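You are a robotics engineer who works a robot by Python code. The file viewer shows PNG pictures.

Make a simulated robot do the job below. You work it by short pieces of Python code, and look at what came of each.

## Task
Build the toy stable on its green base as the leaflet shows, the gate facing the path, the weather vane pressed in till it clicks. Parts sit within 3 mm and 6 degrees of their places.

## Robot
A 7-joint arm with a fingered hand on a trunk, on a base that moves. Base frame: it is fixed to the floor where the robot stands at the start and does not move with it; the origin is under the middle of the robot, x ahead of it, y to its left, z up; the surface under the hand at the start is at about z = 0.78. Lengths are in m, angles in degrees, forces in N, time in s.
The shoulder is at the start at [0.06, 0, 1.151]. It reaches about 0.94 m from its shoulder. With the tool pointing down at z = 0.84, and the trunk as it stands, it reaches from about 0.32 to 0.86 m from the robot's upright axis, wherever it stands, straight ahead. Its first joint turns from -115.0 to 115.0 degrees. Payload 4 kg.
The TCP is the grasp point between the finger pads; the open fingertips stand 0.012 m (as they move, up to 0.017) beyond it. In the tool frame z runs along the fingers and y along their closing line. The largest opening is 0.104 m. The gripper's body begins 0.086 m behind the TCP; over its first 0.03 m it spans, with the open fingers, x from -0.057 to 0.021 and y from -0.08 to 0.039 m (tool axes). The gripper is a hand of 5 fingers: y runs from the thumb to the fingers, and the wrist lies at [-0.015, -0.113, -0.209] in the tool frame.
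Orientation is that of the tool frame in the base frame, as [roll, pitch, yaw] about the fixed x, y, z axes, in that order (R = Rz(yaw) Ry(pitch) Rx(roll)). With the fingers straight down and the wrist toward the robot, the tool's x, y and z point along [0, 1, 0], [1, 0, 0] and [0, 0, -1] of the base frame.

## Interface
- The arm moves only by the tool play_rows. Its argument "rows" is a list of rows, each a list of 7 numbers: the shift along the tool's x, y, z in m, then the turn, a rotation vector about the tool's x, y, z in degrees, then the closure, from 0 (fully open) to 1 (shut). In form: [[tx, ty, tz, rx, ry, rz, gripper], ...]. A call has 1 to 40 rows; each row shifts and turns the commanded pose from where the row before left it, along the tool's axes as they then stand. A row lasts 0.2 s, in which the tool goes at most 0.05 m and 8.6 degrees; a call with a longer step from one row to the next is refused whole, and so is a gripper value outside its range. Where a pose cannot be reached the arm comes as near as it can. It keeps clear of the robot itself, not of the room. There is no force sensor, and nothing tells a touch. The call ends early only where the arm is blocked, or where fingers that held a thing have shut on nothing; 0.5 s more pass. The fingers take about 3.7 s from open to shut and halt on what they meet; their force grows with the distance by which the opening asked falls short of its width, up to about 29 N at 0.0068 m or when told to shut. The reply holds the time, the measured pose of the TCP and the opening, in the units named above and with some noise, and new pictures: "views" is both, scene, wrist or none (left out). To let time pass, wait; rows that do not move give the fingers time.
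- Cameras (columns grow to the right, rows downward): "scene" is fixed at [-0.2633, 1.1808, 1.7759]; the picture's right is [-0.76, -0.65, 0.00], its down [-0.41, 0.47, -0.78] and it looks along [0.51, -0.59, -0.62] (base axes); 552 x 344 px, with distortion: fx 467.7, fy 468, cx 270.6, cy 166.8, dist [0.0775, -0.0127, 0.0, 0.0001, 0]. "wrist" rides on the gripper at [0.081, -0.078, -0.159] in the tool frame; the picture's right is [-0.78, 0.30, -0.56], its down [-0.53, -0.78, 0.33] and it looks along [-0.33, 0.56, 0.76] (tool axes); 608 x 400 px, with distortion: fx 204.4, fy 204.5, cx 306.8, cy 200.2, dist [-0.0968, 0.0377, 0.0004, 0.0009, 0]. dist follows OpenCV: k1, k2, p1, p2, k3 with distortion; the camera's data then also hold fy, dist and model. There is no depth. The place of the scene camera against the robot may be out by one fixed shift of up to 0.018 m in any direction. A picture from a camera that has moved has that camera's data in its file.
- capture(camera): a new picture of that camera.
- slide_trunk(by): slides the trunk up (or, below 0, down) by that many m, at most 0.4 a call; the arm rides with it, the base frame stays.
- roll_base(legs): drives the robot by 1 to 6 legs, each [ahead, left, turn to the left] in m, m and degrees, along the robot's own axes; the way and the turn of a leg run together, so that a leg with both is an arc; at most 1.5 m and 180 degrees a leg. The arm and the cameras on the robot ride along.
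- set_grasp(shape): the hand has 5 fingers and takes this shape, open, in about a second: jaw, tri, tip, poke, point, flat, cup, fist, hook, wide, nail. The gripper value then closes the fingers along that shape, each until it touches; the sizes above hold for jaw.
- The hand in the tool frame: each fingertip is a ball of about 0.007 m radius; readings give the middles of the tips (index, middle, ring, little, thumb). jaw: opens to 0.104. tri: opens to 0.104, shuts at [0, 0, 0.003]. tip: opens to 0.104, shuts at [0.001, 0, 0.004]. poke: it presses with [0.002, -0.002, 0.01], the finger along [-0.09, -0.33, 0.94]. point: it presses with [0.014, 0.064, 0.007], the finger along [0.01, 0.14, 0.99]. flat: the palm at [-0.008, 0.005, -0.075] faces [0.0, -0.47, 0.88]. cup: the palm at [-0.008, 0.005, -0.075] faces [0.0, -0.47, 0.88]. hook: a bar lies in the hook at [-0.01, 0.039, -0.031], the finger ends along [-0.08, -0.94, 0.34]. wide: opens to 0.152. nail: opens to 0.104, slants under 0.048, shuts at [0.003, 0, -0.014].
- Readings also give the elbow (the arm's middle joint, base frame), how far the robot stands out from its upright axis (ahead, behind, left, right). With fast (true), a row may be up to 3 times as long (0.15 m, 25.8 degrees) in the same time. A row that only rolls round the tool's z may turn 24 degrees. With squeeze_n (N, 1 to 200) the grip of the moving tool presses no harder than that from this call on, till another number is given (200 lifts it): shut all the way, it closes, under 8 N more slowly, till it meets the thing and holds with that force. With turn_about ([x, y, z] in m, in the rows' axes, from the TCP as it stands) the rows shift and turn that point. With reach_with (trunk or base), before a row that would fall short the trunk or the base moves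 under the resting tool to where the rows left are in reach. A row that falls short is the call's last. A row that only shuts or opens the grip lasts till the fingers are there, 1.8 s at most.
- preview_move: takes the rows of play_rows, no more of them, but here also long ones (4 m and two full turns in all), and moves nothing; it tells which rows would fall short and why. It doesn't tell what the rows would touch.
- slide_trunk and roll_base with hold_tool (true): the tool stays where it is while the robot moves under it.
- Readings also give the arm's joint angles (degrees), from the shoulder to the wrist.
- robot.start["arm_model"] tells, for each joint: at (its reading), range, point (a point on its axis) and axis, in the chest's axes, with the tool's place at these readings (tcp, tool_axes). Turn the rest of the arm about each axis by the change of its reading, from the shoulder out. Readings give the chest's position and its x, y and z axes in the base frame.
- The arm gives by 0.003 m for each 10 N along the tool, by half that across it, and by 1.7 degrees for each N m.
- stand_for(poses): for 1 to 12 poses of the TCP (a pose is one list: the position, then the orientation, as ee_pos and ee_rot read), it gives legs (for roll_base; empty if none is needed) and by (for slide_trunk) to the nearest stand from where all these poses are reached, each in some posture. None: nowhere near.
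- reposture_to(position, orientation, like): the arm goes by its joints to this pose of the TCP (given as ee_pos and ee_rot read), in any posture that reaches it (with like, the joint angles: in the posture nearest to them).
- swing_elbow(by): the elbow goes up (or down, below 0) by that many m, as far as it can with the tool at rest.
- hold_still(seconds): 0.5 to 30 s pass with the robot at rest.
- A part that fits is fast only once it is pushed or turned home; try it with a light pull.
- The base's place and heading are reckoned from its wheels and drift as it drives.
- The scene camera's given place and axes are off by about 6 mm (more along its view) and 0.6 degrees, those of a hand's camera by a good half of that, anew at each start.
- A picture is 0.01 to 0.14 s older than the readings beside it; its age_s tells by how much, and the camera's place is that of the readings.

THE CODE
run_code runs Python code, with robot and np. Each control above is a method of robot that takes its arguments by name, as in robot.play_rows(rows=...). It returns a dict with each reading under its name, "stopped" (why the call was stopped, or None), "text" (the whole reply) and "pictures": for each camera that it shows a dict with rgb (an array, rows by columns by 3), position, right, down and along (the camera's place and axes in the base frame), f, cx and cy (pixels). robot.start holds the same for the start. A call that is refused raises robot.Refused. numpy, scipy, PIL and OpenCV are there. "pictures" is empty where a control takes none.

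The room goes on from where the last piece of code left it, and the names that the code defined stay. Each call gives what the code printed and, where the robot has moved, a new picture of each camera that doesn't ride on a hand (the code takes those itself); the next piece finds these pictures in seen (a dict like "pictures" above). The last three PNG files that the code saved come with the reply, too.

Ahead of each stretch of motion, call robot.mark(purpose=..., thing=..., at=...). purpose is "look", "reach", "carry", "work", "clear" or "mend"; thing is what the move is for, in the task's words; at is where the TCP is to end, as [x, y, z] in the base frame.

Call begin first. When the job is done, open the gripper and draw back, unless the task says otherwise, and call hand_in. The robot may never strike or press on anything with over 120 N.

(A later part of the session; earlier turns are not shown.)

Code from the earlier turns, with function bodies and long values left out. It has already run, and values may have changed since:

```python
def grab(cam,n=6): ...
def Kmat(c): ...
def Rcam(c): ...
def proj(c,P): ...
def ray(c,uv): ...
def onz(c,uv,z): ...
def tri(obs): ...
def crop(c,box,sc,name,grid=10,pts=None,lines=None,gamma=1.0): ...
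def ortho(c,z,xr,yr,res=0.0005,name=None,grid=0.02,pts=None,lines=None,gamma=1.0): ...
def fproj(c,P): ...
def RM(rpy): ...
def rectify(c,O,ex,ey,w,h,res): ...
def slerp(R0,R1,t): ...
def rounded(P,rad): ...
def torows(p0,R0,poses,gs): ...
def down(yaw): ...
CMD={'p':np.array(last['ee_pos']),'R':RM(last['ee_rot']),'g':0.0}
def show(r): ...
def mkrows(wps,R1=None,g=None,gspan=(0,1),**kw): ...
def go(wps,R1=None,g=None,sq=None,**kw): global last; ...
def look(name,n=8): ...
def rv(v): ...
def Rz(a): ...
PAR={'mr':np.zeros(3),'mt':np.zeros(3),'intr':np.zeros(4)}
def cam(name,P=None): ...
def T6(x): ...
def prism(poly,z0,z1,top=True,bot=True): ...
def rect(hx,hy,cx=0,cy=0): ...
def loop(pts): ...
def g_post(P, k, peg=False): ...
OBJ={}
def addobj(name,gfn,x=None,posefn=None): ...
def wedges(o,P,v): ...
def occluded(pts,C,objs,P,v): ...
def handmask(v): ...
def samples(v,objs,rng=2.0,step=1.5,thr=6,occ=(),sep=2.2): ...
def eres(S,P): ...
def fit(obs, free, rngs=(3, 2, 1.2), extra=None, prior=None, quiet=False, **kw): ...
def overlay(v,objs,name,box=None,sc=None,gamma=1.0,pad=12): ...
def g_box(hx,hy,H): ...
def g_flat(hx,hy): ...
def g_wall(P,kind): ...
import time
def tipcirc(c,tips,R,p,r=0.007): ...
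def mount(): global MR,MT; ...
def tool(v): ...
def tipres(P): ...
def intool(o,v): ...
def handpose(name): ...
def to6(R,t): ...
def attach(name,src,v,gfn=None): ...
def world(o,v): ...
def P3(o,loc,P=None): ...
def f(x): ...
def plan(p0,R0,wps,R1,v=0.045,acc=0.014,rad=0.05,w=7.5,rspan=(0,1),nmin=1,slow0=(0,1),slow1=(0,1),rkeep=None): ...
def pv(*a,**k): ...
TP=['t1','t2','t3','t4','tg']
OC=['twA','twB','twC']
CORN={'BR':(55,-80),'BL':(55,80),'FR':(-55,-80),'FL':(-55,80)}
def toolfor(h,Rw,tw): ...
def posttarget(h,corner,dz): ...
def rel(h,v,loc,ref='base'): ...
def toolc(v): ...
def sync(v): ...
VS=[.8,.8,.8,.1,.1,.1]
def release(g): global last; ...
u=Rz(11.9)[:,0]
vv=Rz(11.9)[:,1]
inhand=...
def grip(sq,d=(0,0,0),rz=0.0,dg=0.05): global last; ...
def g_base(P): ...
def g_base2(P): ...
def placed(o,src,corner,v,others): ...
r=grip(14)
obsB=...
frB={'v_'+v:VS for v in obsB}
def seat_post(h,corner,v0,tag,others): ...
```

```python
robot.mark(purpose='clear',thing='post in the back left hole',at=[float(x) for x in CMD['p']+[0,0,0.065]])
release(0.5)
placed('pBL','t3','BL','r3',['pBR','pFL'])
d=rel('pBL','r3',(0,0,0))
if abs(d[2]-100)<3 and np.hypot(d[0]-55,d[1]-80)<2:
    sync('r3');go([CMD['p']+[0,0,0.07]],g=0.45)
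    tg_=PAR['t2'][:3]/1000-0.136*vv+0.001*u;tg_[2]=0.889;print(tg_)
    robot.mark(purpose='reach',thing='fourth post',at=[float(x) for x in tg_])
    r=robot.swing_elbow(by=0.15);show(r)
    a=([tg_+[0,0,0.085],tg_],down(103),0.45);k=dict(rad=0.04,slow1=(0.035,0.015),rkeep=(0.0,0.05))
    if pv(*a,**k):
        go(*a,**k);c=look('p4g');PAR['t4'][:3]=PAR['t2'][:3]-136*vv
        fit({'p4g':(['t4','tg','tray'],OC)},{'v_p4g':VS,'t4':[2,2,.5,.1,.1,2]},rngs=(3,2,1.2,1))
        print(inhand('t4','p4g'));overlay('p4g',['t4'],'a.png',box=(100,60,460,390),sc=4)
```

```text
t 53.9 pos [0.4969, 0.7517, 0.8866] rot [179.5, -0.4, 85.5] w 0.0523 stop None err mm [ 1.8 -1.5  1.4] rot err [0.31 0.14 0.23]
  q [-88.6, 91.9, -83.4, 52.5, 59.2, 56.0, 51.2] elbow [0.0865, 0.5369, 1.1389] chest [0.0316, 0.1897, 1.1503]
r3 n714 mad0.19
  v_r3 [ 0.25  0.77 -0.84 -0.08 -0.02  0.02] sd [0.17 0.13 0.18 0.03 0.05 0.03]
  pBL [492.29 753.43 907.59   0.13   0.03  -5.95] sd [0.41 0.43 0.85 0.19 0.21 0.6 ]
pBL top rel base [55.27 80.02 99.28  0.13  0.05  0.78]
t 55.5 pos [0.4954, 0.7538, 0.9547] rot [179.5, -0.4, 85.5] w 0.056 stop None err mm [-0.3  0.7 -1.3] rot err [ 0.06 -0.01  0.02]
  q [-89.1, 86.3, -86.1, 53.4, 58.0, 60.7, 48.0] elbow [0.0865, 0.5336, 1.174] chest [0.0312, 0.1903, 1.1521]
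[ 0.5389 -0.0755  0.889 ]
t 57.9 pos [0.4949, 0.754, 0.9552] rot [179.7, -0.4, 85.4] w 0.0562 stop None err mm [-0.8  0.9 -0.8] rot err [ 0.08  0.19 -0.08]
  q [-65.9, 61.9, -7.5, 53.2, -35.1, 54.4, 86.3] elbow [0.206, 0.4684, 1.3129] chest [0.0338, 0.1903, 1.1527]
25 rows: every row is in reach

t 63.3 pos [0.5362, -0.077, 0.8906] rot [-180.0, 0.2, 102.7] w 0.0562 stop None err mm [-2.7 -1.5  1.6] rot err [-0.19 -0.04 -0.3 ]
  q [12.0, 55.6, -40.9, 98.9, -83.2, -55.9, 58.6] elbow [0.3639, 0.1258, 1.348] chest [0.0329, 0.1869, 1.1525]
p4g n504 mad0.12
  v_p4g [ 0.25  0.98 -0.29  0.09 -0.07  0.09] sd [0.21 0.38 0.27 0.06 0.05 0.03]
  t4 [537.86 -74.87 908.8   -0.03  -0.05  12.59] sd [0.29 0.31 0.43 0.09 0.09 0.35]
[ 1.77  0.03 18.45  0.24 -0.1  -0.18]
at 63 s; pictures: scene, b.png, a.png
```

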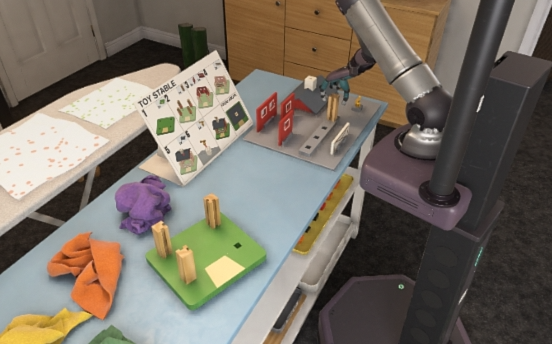

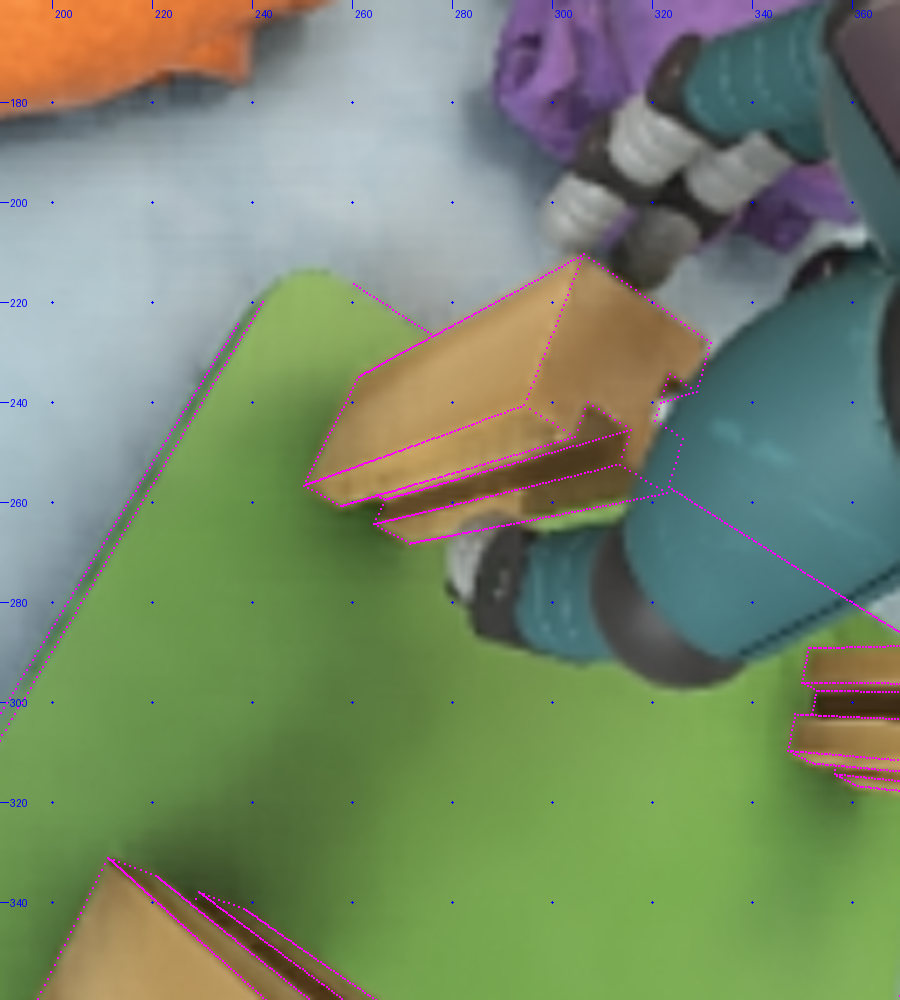

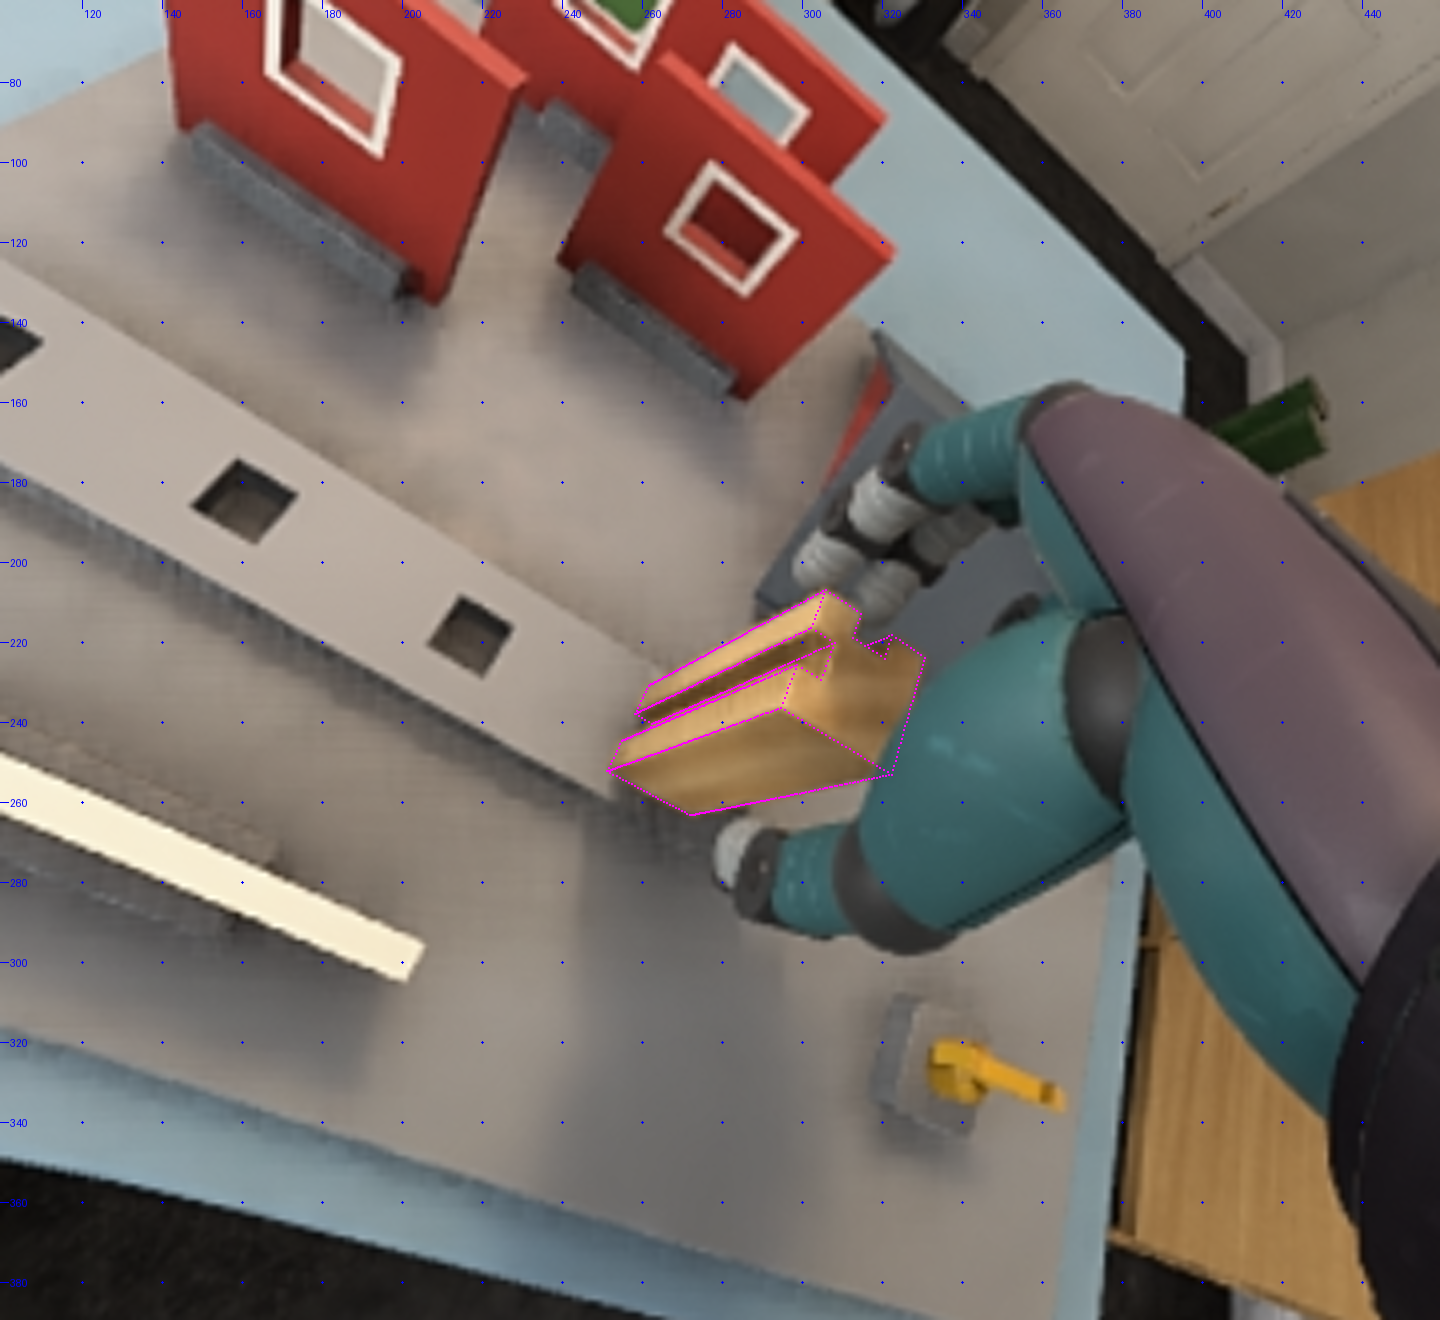

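```python
sync('p4g');r=grip(14,(0,0.0032,0.001))
c=look('p4c');attach('h4','t4','p4c')
fit({'p4c':(['h4','tg','tray'],OC)},{'v_p4c':VS,'h4':[3,3,1,2,2,3]},rngs=(2.5,1.5,1))
overlay('p4c',['h4'],'b.png',pad=25)
if 0.018<r['width']<0.033:
    sync('p4c');R,p=posttarget('h4','FR',22)
    robot.mark(purpose='carry',thing='post to the front right hole of the green base',at=[float(x) for x in p-[0,0,0.022]])
    a=([CMD['p']+[0,0,0.08],[p[0],p[1],0.97],p],R);k=dict(rad=[0.045,0.04],slow0=(0.02,0.012),slow1=(0.015,0.01),rkeep=(0.04,0.04))
    if pv(*a,**k):
        go(*a,**k);c=look('c4b')
        fit({'c4b':(['base','h4','pBR','pFL','pBL'],())},{'v_c4b':VS,'h4':[2,2,.7,2,2,3]},rngs=(3,2,1.5,1))
        print('peg tip rel base',rel('h4','c4b',(0,0,-114)))
        obsB.update({'r3':(['base','pBR','pFL','pBL'],()),'c4b':(['base','h4','pBR','pFL','pBL'],())});obsB['c3b']=(['base','pBR','pFL'],['h3']);frB.pop('h3')
        PAR['pBL'][3:5]=0;frB.update({'v_r3':VS,'v_c4b':VS,'pBL':[1,1,1,.1,.1,2],'h4':[2,2,.7,2,2,3]})
        fit(obsB,frB,rngs=(1.5,1.2,1),quiet=True);print('peg tip rel base',rel('h4','c4b',(0,0,-114)))
        overlay('c4b',['h4','base','pBR','pFL','pBL'],'a.png',box=(20,40,400,340),sc=4)
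```

```text
t 65.6 pos [0.5397, -0.0764, 0.889] rot [-180.0, 0.2, 102.7] w 0.0258 stop None err mm [ 0.4 -1.7 -0.3] rot err [ 0.09 -0.04 -0.06]
  q [11.8, 55.8, -40.7, 98.5, -83.1, -55.6, 58.9] elbow [0.3606, 0.1268, 1.3465] chest [0.0329, 0.1869, 1.1525]
  tips [[0.0088, 0.0191, 0.0041], [-0.0098, 0.0174, 0.0043], [0.0015, -0.0212, 0.0036]]
p4c n476 mad0.17
  v_p4c [ 0.67  0.21  0.15 -0.01 -0.1   0.06] sd [0.21 0.34 0.25 0.06 0.05 0.03]
  h4 [-1.56 -0.37 19.69  0.68  0.3  -1.05] sd [0.42 0.38 0.86 0.24 0.18 0.41]
23 rows: every row is in reach

t 70.9 pos [0.3645, 0.6048, 0.9143] rot [179.9, 0.2, 84.6] w 0.0257 stop None err mm [-1.2 -2.6  3.8] rot err [0.5  0.15 0.28]
  q [-100.6, 51.8, -42.7, 101.7, -10.3, 27.2, 87.7] elbow [0.0294, 0.4568, 1.3654] chest [0.0302, 0.1903, 1.1522]
c4b n1054 mad0.20
  v_c4b [-1.46 -0.83  1.14  0.09 -0.09 -0.09] sd [0.18 0.19 0.14 0.04 0.04 0.03]
  h4 [-1.6  -0.52 19.86  0.72  0.28 -0.6 ] sd [0.33 0.33 0.64 0.25 0.17 0.61]
peg tip rel base [-56.69 -81.25  12.33   0.53   0.11   0.68]
peg tip rel base [-56.66 -81.14  12.62   0.48   0.15   0.94]
at 71 s; pictures: scene, b.png, a.png
```

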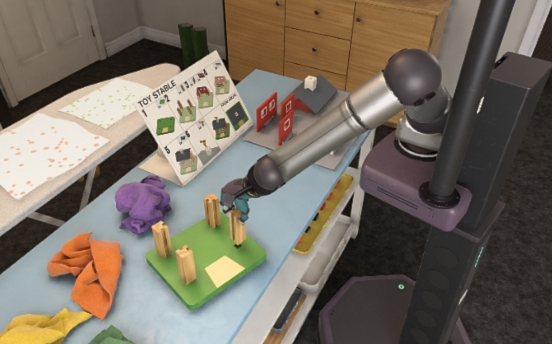

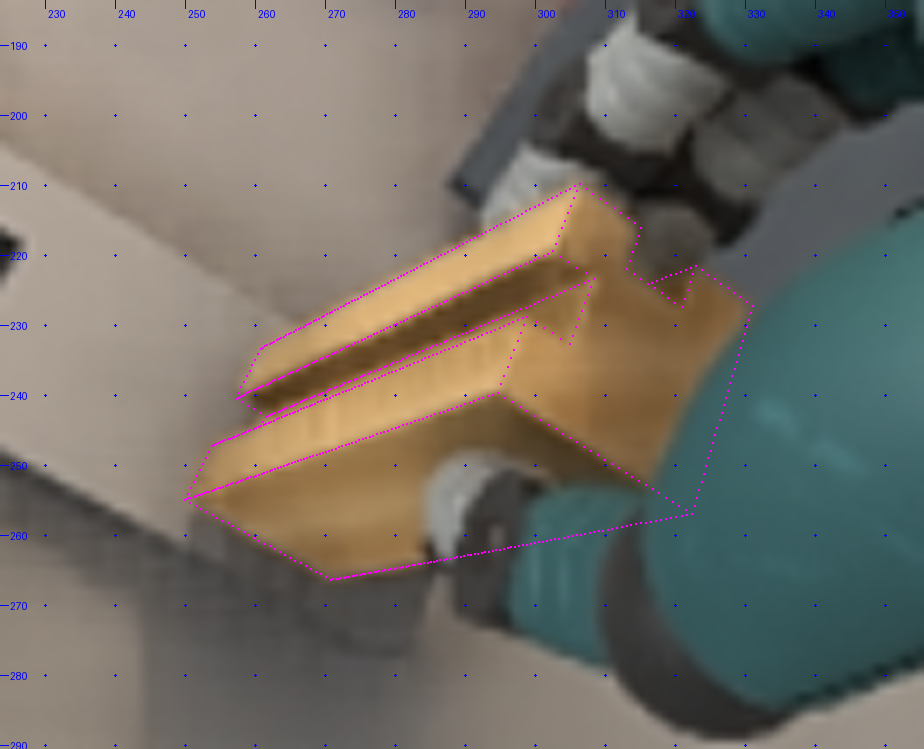

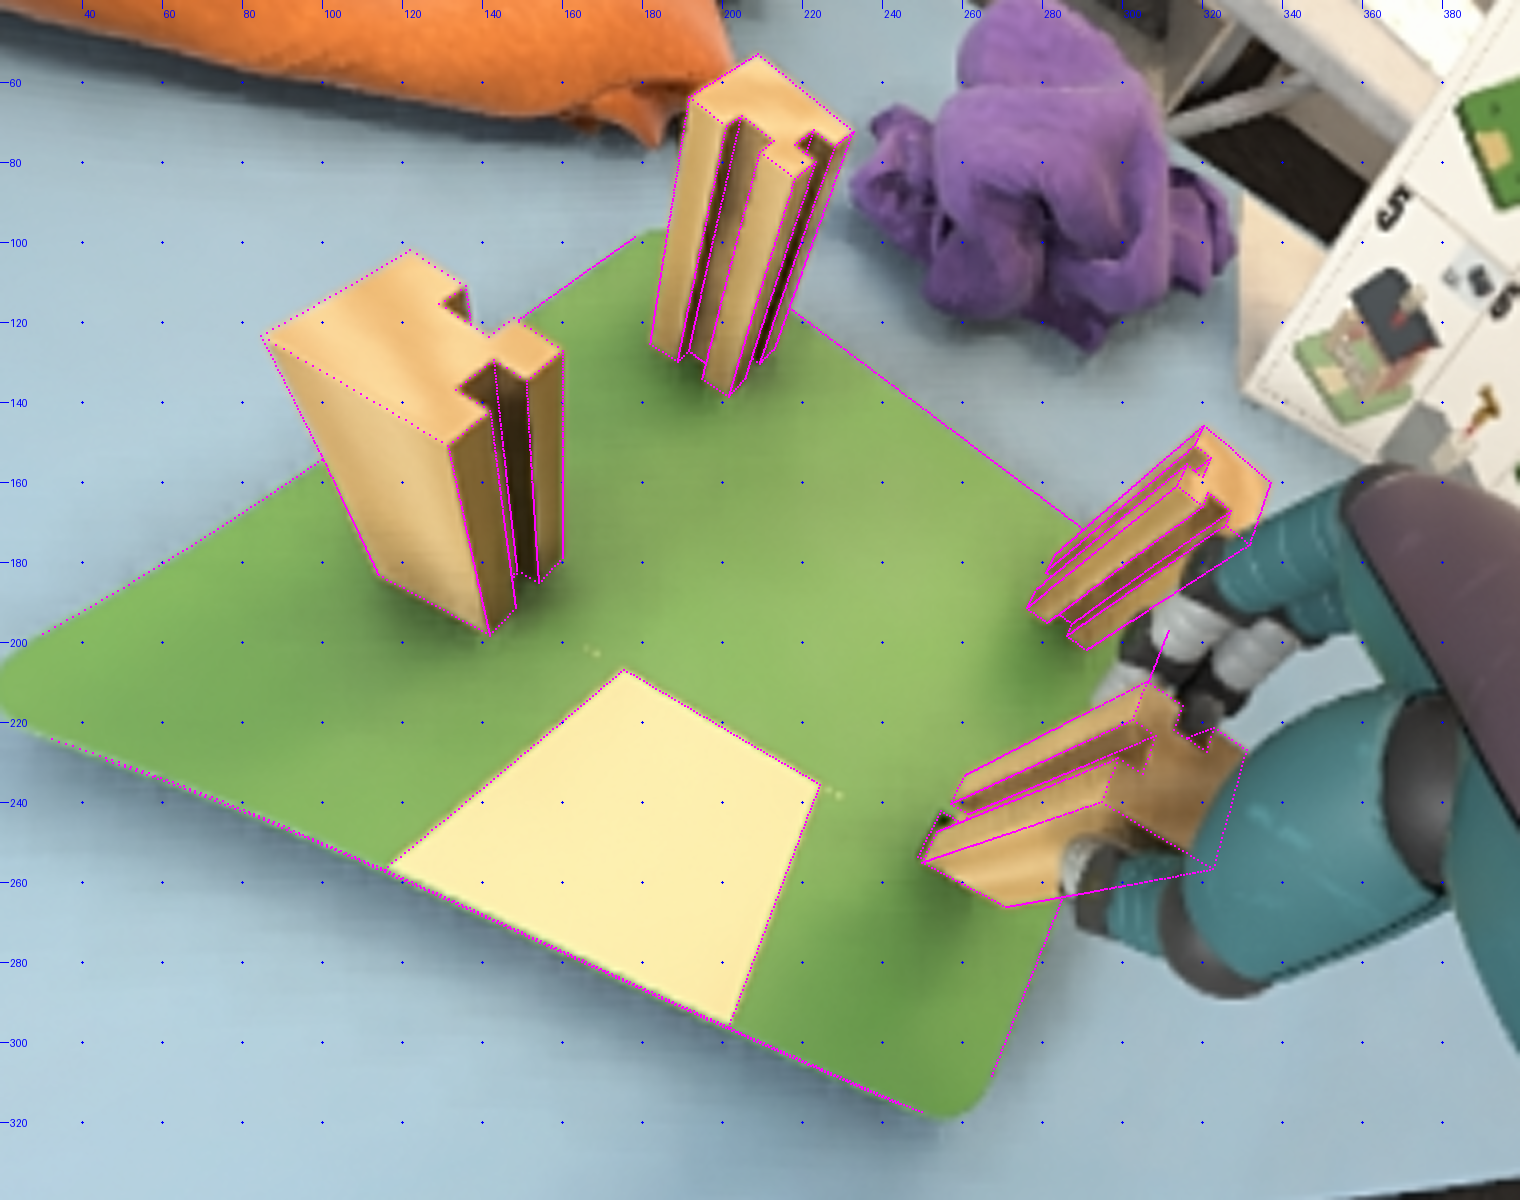

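```python
seat_post('h4','FR','c4b','c4',['pBR','pFL','pBL'])
PAR['side'][:]=[8,91,98];PAR['back'][:]=[8,141,98]
overlay('p4g',['twA','twB','twC'],'b.png',sc=6);overlay('p3g',['twA','twB','twC'],'c.png',sc=6)
```

```text
t 72.2 pos [0.3662, 0.6068, 0.9055] rot [179.9, 1.0, 83.9] w 0.0255 stop None err mm [ 0.4 -0.6 -0.6] rot err [-0.26  0.24  0.26]
  q [-99.9, 53.3, -42.1, 100.2, -9.8, 28.4, 88.0] elbow [0.032, 0.462, 1.3602] chest [0.0303, 0.1903, 1.1522]
c4c n1157 mad0.13
  v_c4c [-0.92 -0.47  1.62 -0.01  0.   -0.1 ] sd [0.15 0.16 0.12 0.03 0.04 0.02]
  h4 [-1.6  -0.81 20.13  0.87  0.46  0.76] sd [0.32 0.32 0.64 0.23 0.16 0.6 ]
peg tip rel base [-56.28 -80.77   4.63  -0.14   0.37   1.17]
t 73.8 pos [0.3682, 0.608, 0.8868] rot [179.6, 0.5, 82.3] w 0.0255 stop None err mm [2.4 0.3 0.4] rot err [ 0.37  0.01 -0.21]
  q [-99.7, 56.4, -41.8, 99.3, -8.6, 27.3, 90.1] elbow [0.0309, 0.4725, 1.3426] chest [0.0299, 0.1899, 1.1524]
c4d n1310 mad0.19
  v_c4d [-0.32  0.12  1.07 -0.01  0.1  -0.07] sd [0.12 0.14 0.1  0.03 0.03 0.02]
  h4 [-1.8  -0.48 21.02  0.49  0.54  0.6 ] sd [0.65 0.57 1.4  0.28 0.23 0.58]
foot rel base [-55.1  -79.42   1.12  -0.01   0.09  -0.31] tool err [0.3104 0.3584 1.981 ]
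at 74 s; pictures: scene, a.png, b.png, c.png
```

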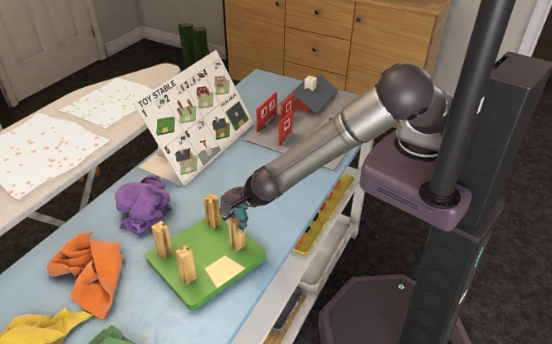

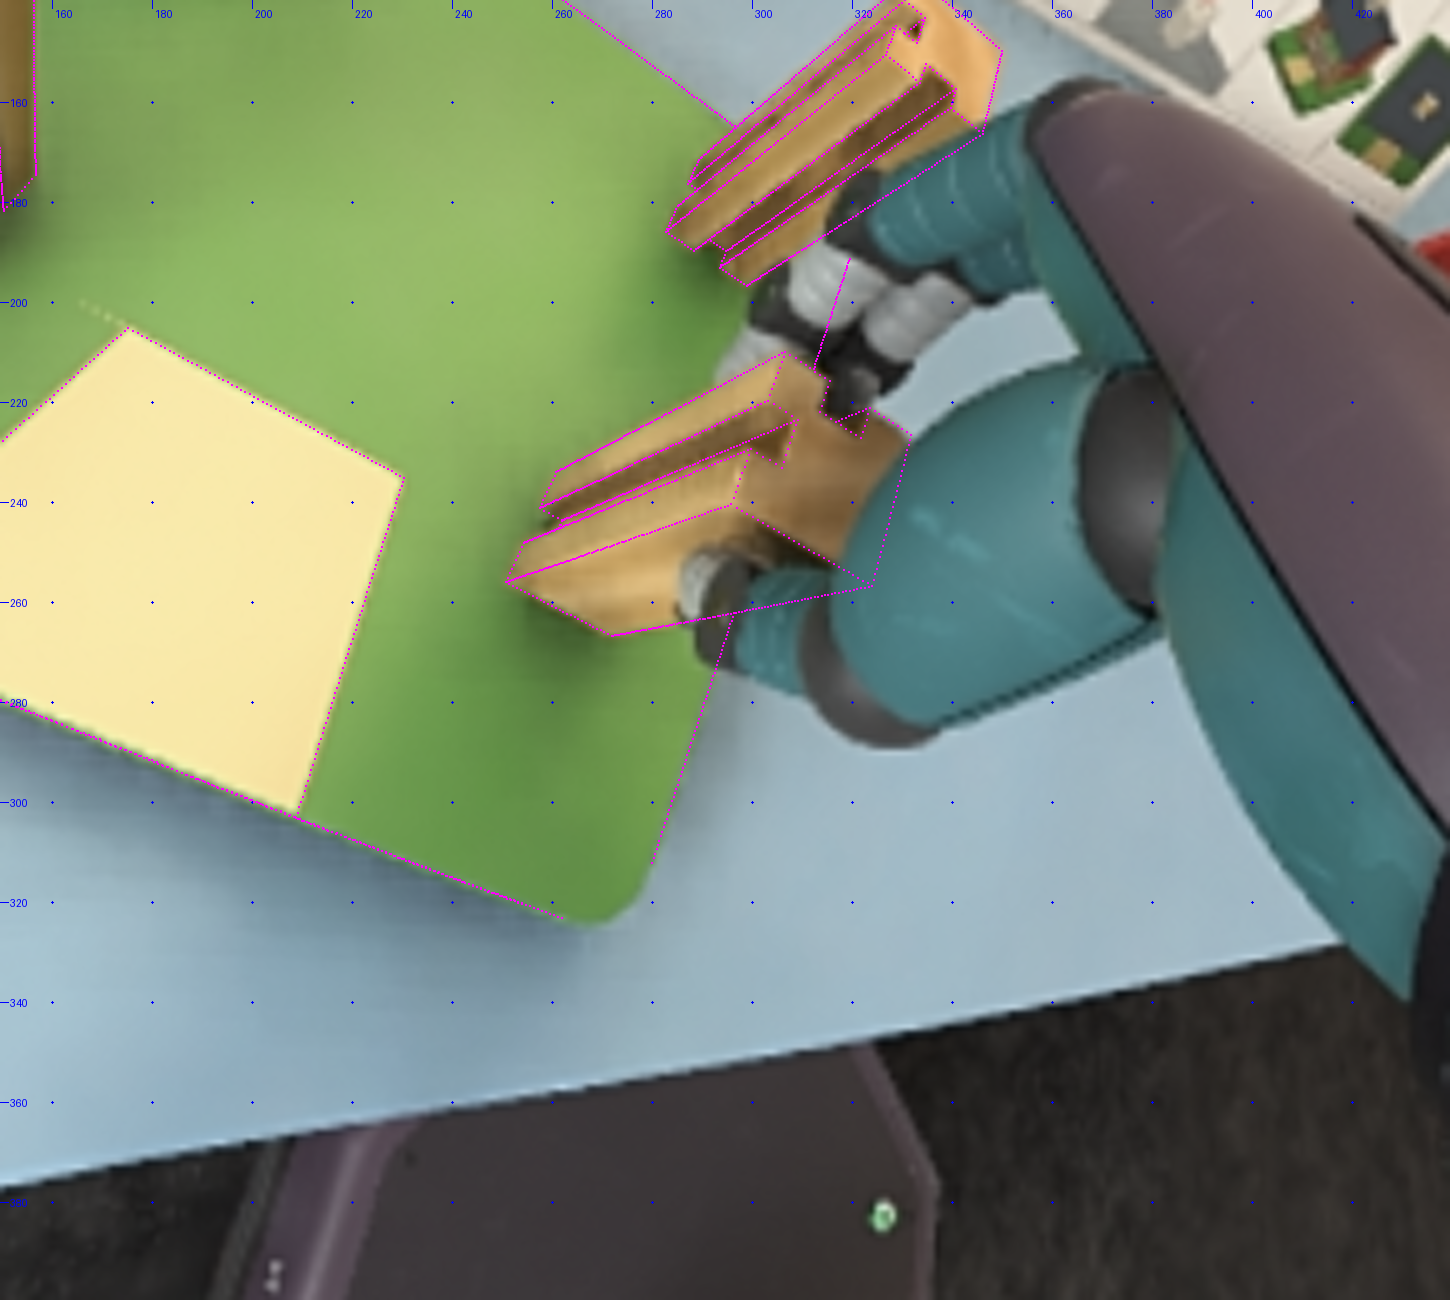

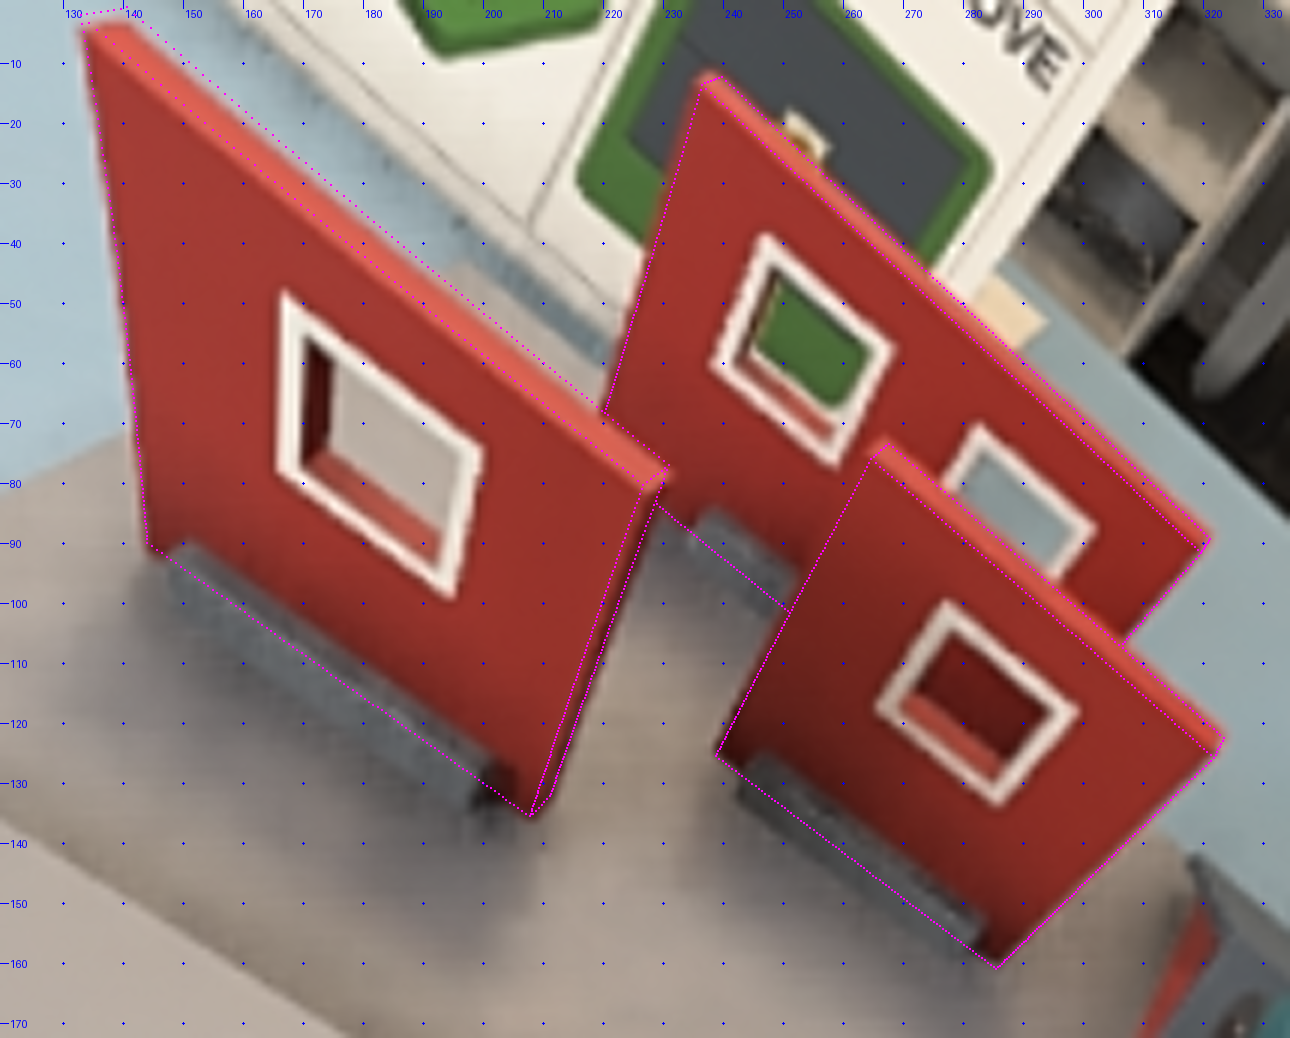

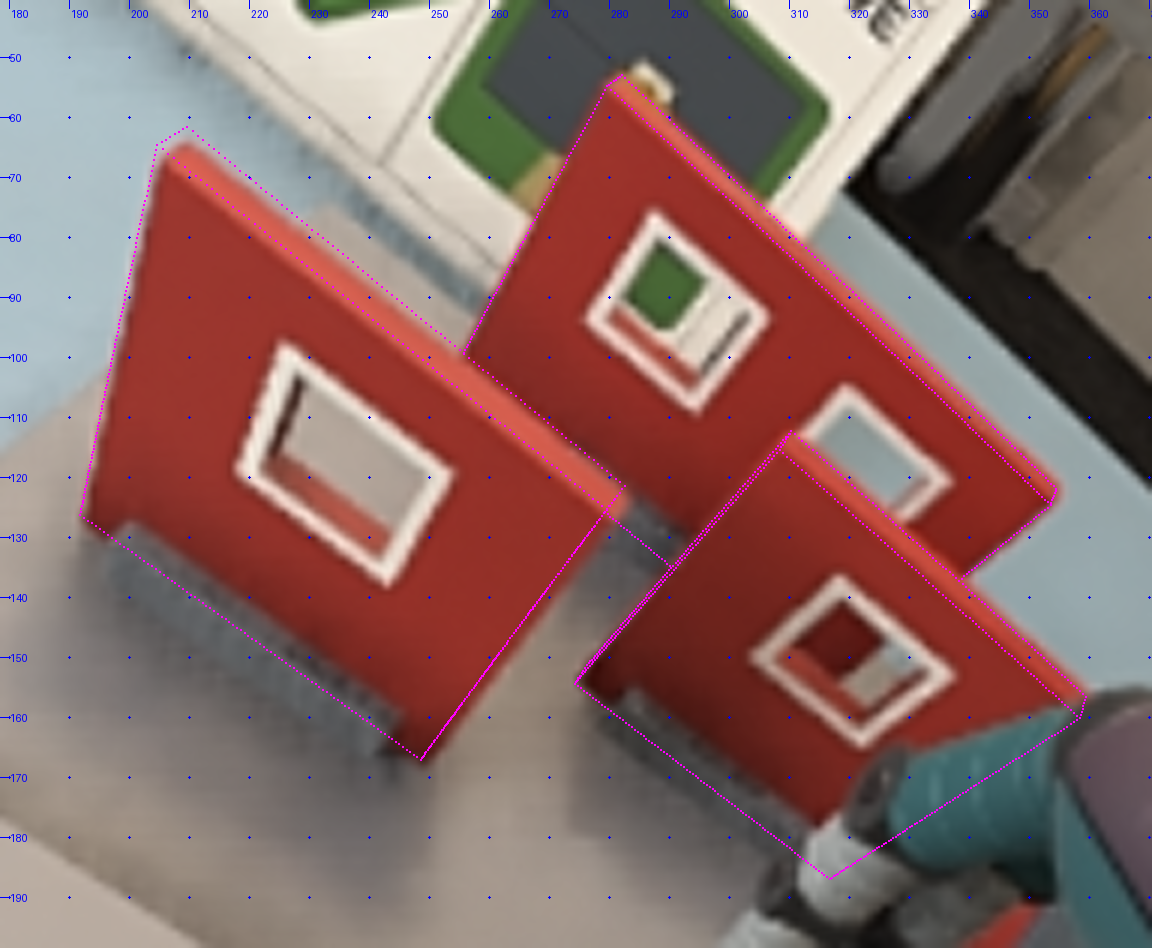

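```python
robot.mark(purpose='clear',thing='post in the front right hole',at=[float(x) for x in CMD['p']+[0,0,0.065]])
release(0.5)
placed('pFR','t4','FR','r4',['pBR','pFL','pBL'])
def onplane(v,uv,o,x):
    c=cam(v);R,t=OBJ[o][1](PAR,v);d=ray(c,uv)@R;C=(c['position']-t)@R*1000;return (C+d*((x-C[0])/d[:,0])[:,None]).round(1)
print(onplane('p4g',[(277,99),(299,118),(285.7,133.7),(265,117)],'twB',-4))
print(onplane('p4g',[(246.5,37.7),(268.5,57.5),(258.7,77.7),(237.7,60),(282.3,69.7),(302.3,87.5)],'twC',-4))
```

```text
t 75.5 pos [0.3676, 0.6086, 0.8847] rot [179.6, 0.5, 82.3] w 0.052 stop None err mm [ 1.8  0.9 -1.7] rot err [ 0.37  0.01 -0.21]
  q [-99.8, 56.7, -41.7, 99.4, -8.5, 27.1, 90.3] elbow [0.0313, 0.4761, 1.342] chest [0.0302, 0.1903, 1.1522]
r4 n1344 mad0.19
  v_r4 [-1.21 -0.22  1.44  0.06  0.   -0.08] sd [0.11 0.13 0.09 0.03 0.03 0.02]
  pFR [364.26 607.75 908.49  -0.01   0.06  -6.73] sd [0.4  0.45 0.83 0.24 0.19 0.54]
pFR top rel base [-54.81 -79.66 100.18  -0.02   0.06   0.  ]
[[ -4.   19.4 -13.9]
 [ -4.  -16.8 -14.3]
 [ -4.  -17.  -50.7]
 [ -4.   19.7 -50.6]]
[[ -4.   49.5 -15.1]
 [ -4.   12.9 -14.9]
 [ -4.   12.4 -51.1]
 [ -4.   50.1 -51.6]
 [ -4.  -11.1 -14.5]
 [ -4.  -47.8 -14. ]]
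at 75 s; pictures: scene, b.png
```

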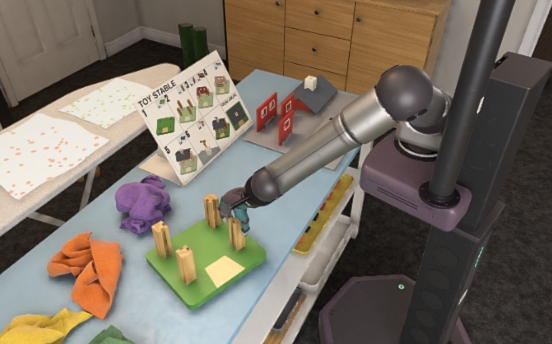

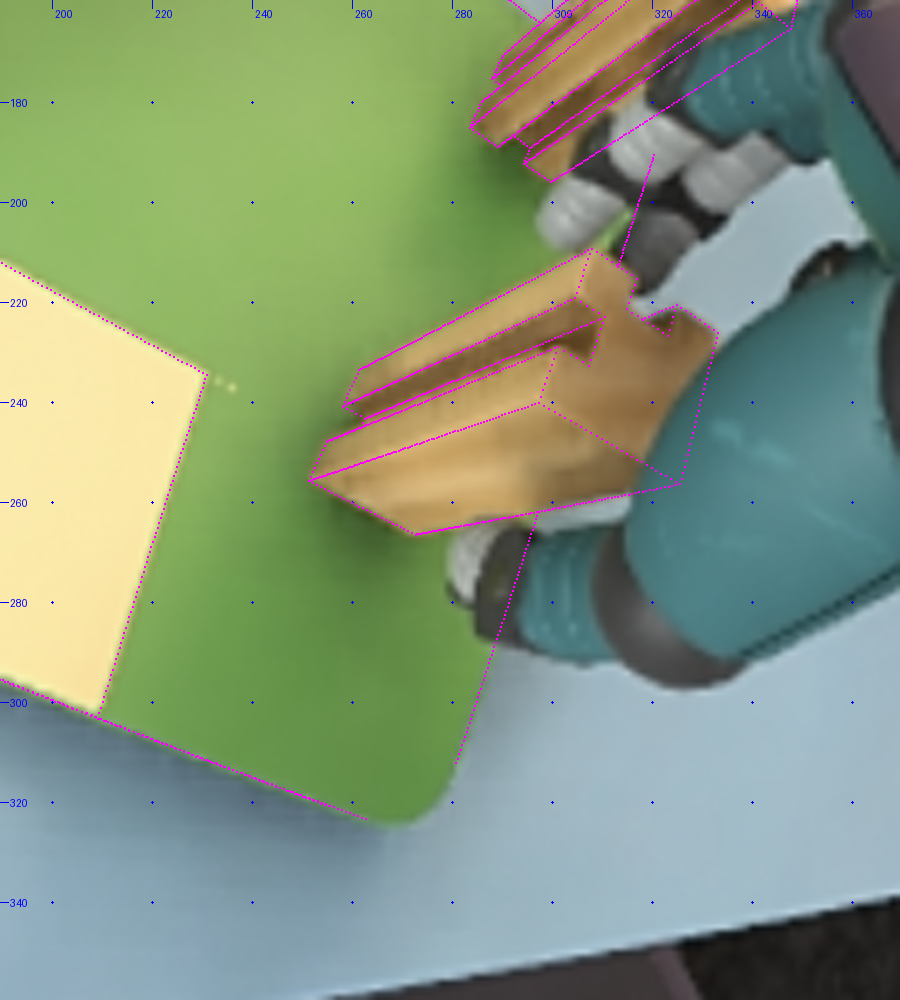

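```python
PAR['win']=np.array([36,28,-32,30.5,0.3])
def g_wall(P,kind):
    t,L,H=P[kind]
    if kind=='back':t,H=P['side'][0],P['side'][2]
    E,B=g_box(t/2,L/2,H)
    if kind!='gate':
        wo,wi,zc,yo,pr=P['win'];X=[]
        for yc in([0] if kind=='side' else [-yo,yo]):
            for s in(-1,1):
                for w_ in(wo,wi):X+=loop([(s*(t/2+pr),a,b) for a,b in rect(w_/2,w_/2,yc,zc)])
        E=np.concatenate([E,np.array(X)*1e-3])
    return E,B
def g_hold(P): 
    E,B=g_box(12,37,13);return E,B
for o in('twA','twB','twC','tg'):addobj('H'+o,g_hold,[*PAR[o][:2],804.5,0,0,12])
HO=['HtwA','HtwB','HtwC','Htg']
PAR['twA'][:3]=[598.3,126.3,890];PAR['twB'][:3]=[671,29,890];PAR['twC'][2]=890
for o in OC:PAR[o][3:]=[0,0,12]
PAR['gate'][:]=[8.2,141,52]
obsT={'W0':(TP+OC+['tray'],HO),'W1':(TP+OC+['tray','base'],HO),'p1h':(TP+OC+['tray'],HO),'p1g2':(TP+OC+['tray'],HO),'p2g':(TP[1:]+OC+['tray'],HO),'p3g':(TP[2:]+OC+['tray'],HO),'p4g':(TP[3:]+OC+['tray'],HO)}
PP=['pBR','pFL','pBL','pFR']
obsB['c4b']=(['base','pBR','pFL','pBL'],['h4']);obsB['r4']=(['base']+PP,())
obsA={**obsB,**obsT}
frA={'v_'+v:[1,1,1,.1,.1,.1] for v in obsA};frA['v_W0']=[2,2,1,.1,.1,.2]
PAR['pFR'][3:5]=0
frA.update({'mr':[.4]*3,'mt':[3]*3,'intr':[.5,.5,.5,.1],'postdim':[.5,.5,.5,.1],'traydim':[5,5],'side':[1,3,3],'back':[0,3,0],'gate':[1,3,3],'win':[2,2,2,2,0],'tray':[5,5,5,0,0,1],'base':[5,5,5,0,0,2],'basedim':[0,0,.5,.5,.5,0,2],'pathdim':[1,1,1]})
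for o in TP+OC:frA[o]=[5,5,5,.1,.1,1.5]
for o in PP:frA[o]=[2,2,2,.05,.05,2]
t0=time.time();fit(obsA,frA,rngs=(2.5,1.5,1.2,1.0),extra=tipres);print(time.time()-t0)
for o in PP:print(o,rel(o,'r4',(0,0,0)))
overlay('p4g',OC+HO[:3],'b.png',sc=7)
```

```text
W1 n593 mad0.20 | c1a n442 mad0.10 | c1b n493 mad0.10 | r1 n622 mad0.10 | c2b n223 mad0.11 | r2 n339 mad0.19 | c3b n513 mad0.19 | r3 n751 mad0.19 | c4b n940 mad0.19 | r4 n1340 mad0.18 | W0 n621 mad0.19 | p1h n689 mad0.19 | p1g2 n774 mad0.12 | p2g n1110 mad0.10 | p3g n1223 mad0.10 | p4g n1456 mad0.10
  v_W1 [-0.39 -0.18 -0.21 -0.    0.06 -0.05] sd [0.55 0.6  0.49 0.06 0.07 0.06]
  v_c1a [-0.04  0.47 -0.47 -0.    0.02 -0.01] sd [0.52 0.49 0.38 0.08 0.08 0.05]
  v_c1b [-0.48 -0.57 -0.47 -0.04  0.04  0.04] sd [0.45 0.45 0.35 0.07 0.08 0.05]
  v_r1 [ 0.17  0.79 -0.76  0.03  0.02  0.01] sd [0.39 0.4  0.35 0.07 0.07 0.04]
  v_c2b [ 0.76 -0.18  0.72 -0.05 -0.05  0.02] sd [0.57 0.44 0.49 0.07 0.08 0.07]
  v_r2 [ 0.46  0.17  0.53 -0.04 -0.1  -0.03] sd [0.46 0.39 0.44 0.06 0.07 0.06]
  v_c3b [ 0.09 -0.68  0.19  0.07 -0.01 -0.02] sd [0.43 0.36 0.4  0.05 0.07 0.05]
  v_r3 [ 0.35  0.82 -0.56 -0.02 -0.    0.07] sd [0.42 0.35 0.37 0.05 0.06 0.05]
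  v_c4b [-0.97 -0.5   0.59  0.05 -0.04 -0.02] sd [0.36 0.38 0.36 0.05 0.05 0.05]
  v_r4 [-0.86 -0.1   0.81  0.07  0.04 -0.03] sd [0.34 0.37 0.35 0.05 0.05 0.04]
  v_W0 [ 0.13  0.33  0.33 -0.   -0.01 -0.09] sd [0.62 0.62 0.52 0.07 0.07 0.07]
  v_p1h [ 0.34  0.14 -0.64  0.03  0.    0.03] sd [0.44 0.41 0.43 0.05 0.06 0.05]
  v_p1g2 [ 0.43  0.18 -0.47 -0.08  0.01 -0.01] sd [0.4  0.41 0.43 0.07 0.05 0.05]
  v_p2g [-1.08 -0.23  0.02 -0.01 -0.03 -0.05] sd [0.42 0.42 0.41 0.05 0.05 0.05]
  v_p3g [ 1.07 -0.37  0.7  -0.04 -0.    0.06] sd [0.45 0.45 0.41 0.05 0.05 0.05]
  v_p4g [ 0.17  0.28 -0.22  0.04 -0.02  0.01] sd [0.5  0.51 0.42 0.05 0.05 0.05]
  mr [-0.15 -0.09  0.07] sd [0.06 0.06 0.06]
  mt [0.74 2.06 2.44] sd [0.43 0.48 0.81]
  intr [-0.31 -0.53 -0.52 -0.06] sd [0.2  0.22 0.2  0.05]
  postdim [29.62  9.35  6.39 99.74] sd [0.04 0.06 0.06 0.09]
  traydim [359.01 481.63] sd [0.68 1.08]
  side [ 8.08 91.7  97.36] sd [0.08 0.19 0.47]
  back [  8.   141.81  98.  ] sd [0.33]
  gate [  8.3  141.64  50.  ] sd [0.04 0.38 1.09]
  win [ 36.56  28.27 -33.    30.     0.3 ] sd [0.11 0.12 0.09 0.1 ]
  tray [593.49 -51.24 791.86   0.     0.    11.92] sd [0.74 0.8  0.91 0.07]
  base [428.29 680.59 808.06   0.     0.    -6.75] sd [0.51 0.55 0.74 0.07]
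  basedim [110.   160.    16.95 219.77 249.68 -20.    22.27] sd [0.06 0.17 0.12 0.43]
  pathdim [-58.86  32.9   45.58] sd [0.05 0.05 0.08]
  t1 [495.74 123.49 908.25   0.13   0.23  12.8 ] sd [0.6  0.58 0.89 0.08 0.09 0.29]
  t2 [509.53  57.07 908.94   0.     0.11  12.49] sd [0.64 0.61 0.91 0.08 0.09 0.34]
  t3 [523.66  -9.57 908.74   0.01   0.01  12.3 ] sd [0.66 0.64 0.86 0.08 0.09 0.32]
  t4 [537.23 -75.88 909.45  -0.04  -0.06  12.12] sd [0.69 0.69 0.84 0.09 0.08 0.22]
  tg [435.62  19.09 843.81  -0.26   0.06  11.93] sd [0.62 0.64 0.91 0.09 0.09 0.07]
  twA [597.66 124.94 891.76  -0.02   0.03  12.09] sd [0.62 0.58 0.83 0.07 0.08 0.12]
  twB [669.62  27.59 891.82  -0.01   0.02  11.98] sd [0.76 0.65 0.86 0.09 0.1  0.23]
  twC [718.    89.13 891.88  -0.01  -0.    11.98] sd [0.75 0.63 0.85 0.09 0.09 0.19]
  pBR [473.33 595.29 908.1    0.     0.07  -6.71] sd [0.51 0.56 0.74 0.05 0.05 0.25]
  pFL [383.08 767.11 907.68  -0.06   0.07  -5.62] sd [0.54 0.56 0.73 0.04 0.04 0.12]
  pBL [492.29 753.79 907.79   0.01  -0.05  -5.16] sd [0.54 0.55 0.73 0.04 0.05 0.2 ]
  pFR [364.45 607.86 907.84  -0.     0.    -7.  ] sd [0.56 0.62 0.94 0.05 0.05 0.54]
16.69953489303589
pBR [ 54.76 -79.41 100.04  -0.01   0.07   0.04]
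pFL [-55.06  80.61  99.62  -0.07   0.06   1.13]
pBL [54.96 80.21 99.73  0.02 -0.05  1.59]
pFR [-54.85 -79.73  99.77  -0.     0.    -0.25]
at 75 s; pictures: b.png
```

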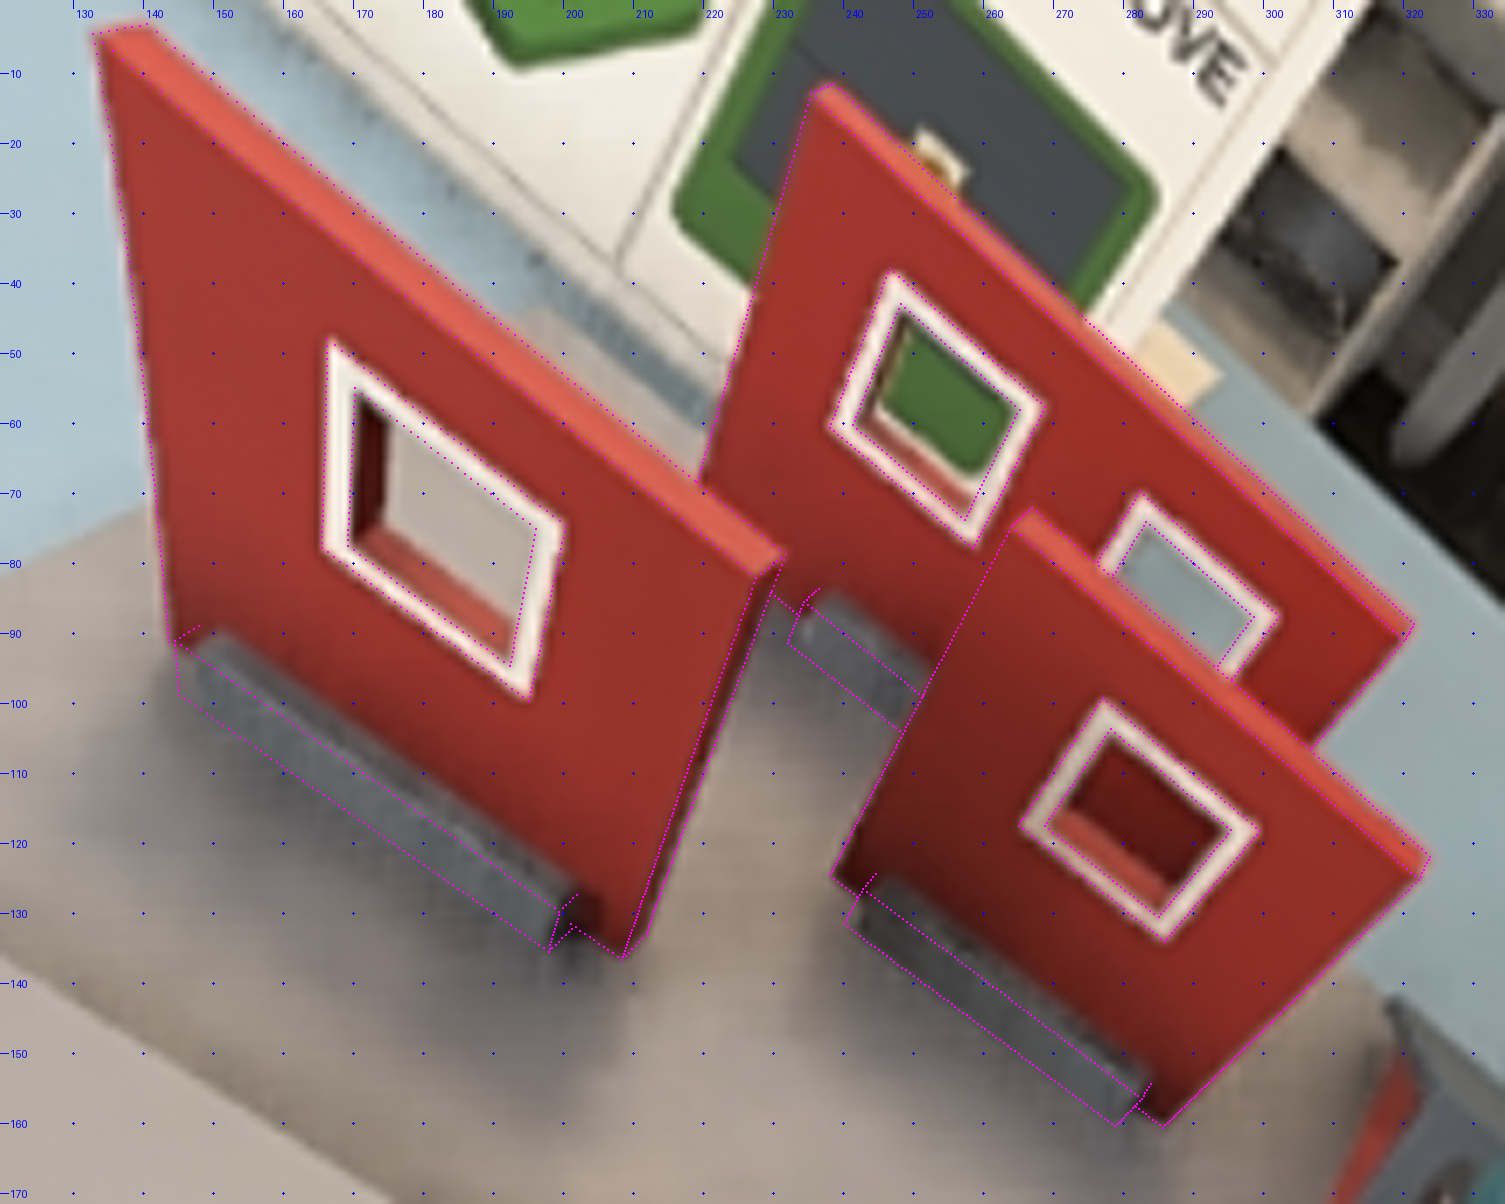

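```python
VS=[1,1,1,.1,.1,.1]
sync('r4');tg_=PAR['twC'][:3]/1000+0.001*u;tg_[2]-=0.008
robot.mark(purpose='reach',thing='back wall',at=[float(x) for x in tg_])
a=([CMD['p']+[0,0,0.085],tg_+[0,0,0.085],tg_],down(102),0.62);k=dict(rad=0.04,slow1=(0.03,0.012),rkeep=(0.04,0.05),gspan=(0.3,0.7))
if pv(*a,**k):
    go(*a,**k);c=look('wCg')
    fit({'wCg':(OC+['tg','tray'],HO)},{'v_wCg':VS},rngs=(3,2,1.2,1))
    print(inhand('twC','wCg'));overlay('wCg',OC,'a.png',box=(130,130,480,400),sc=5)
```

```text
22 rows: every row is in reach

t 80.3 pos [0.7195, 0.0865, 0.8866] rot [179.7, 0.0, 102.0] w 0.0398 stop None err mm [ 0.5 -2.8  2.7] rot err [ 0.06 -0.29  0.  ]
  q [37.3, 61.7, 36.2, 79.7, -37.2, 14.2, -5.3] elbow [0.3259, -0.0002, 1.3147] chest [0.0335, 0.1873, 1.1516]
wCg n709 mad0.12
  v_wCg [ 1.45  0.17 -0.88  0.09 -0.05  0.15] sd [0.17 0.17 0.1  0.05 0.05 0.02]
[-0.72  1.4   4.21  0.08  0.37 -0.07]
at 80 s; pictures: scene, a.png
```

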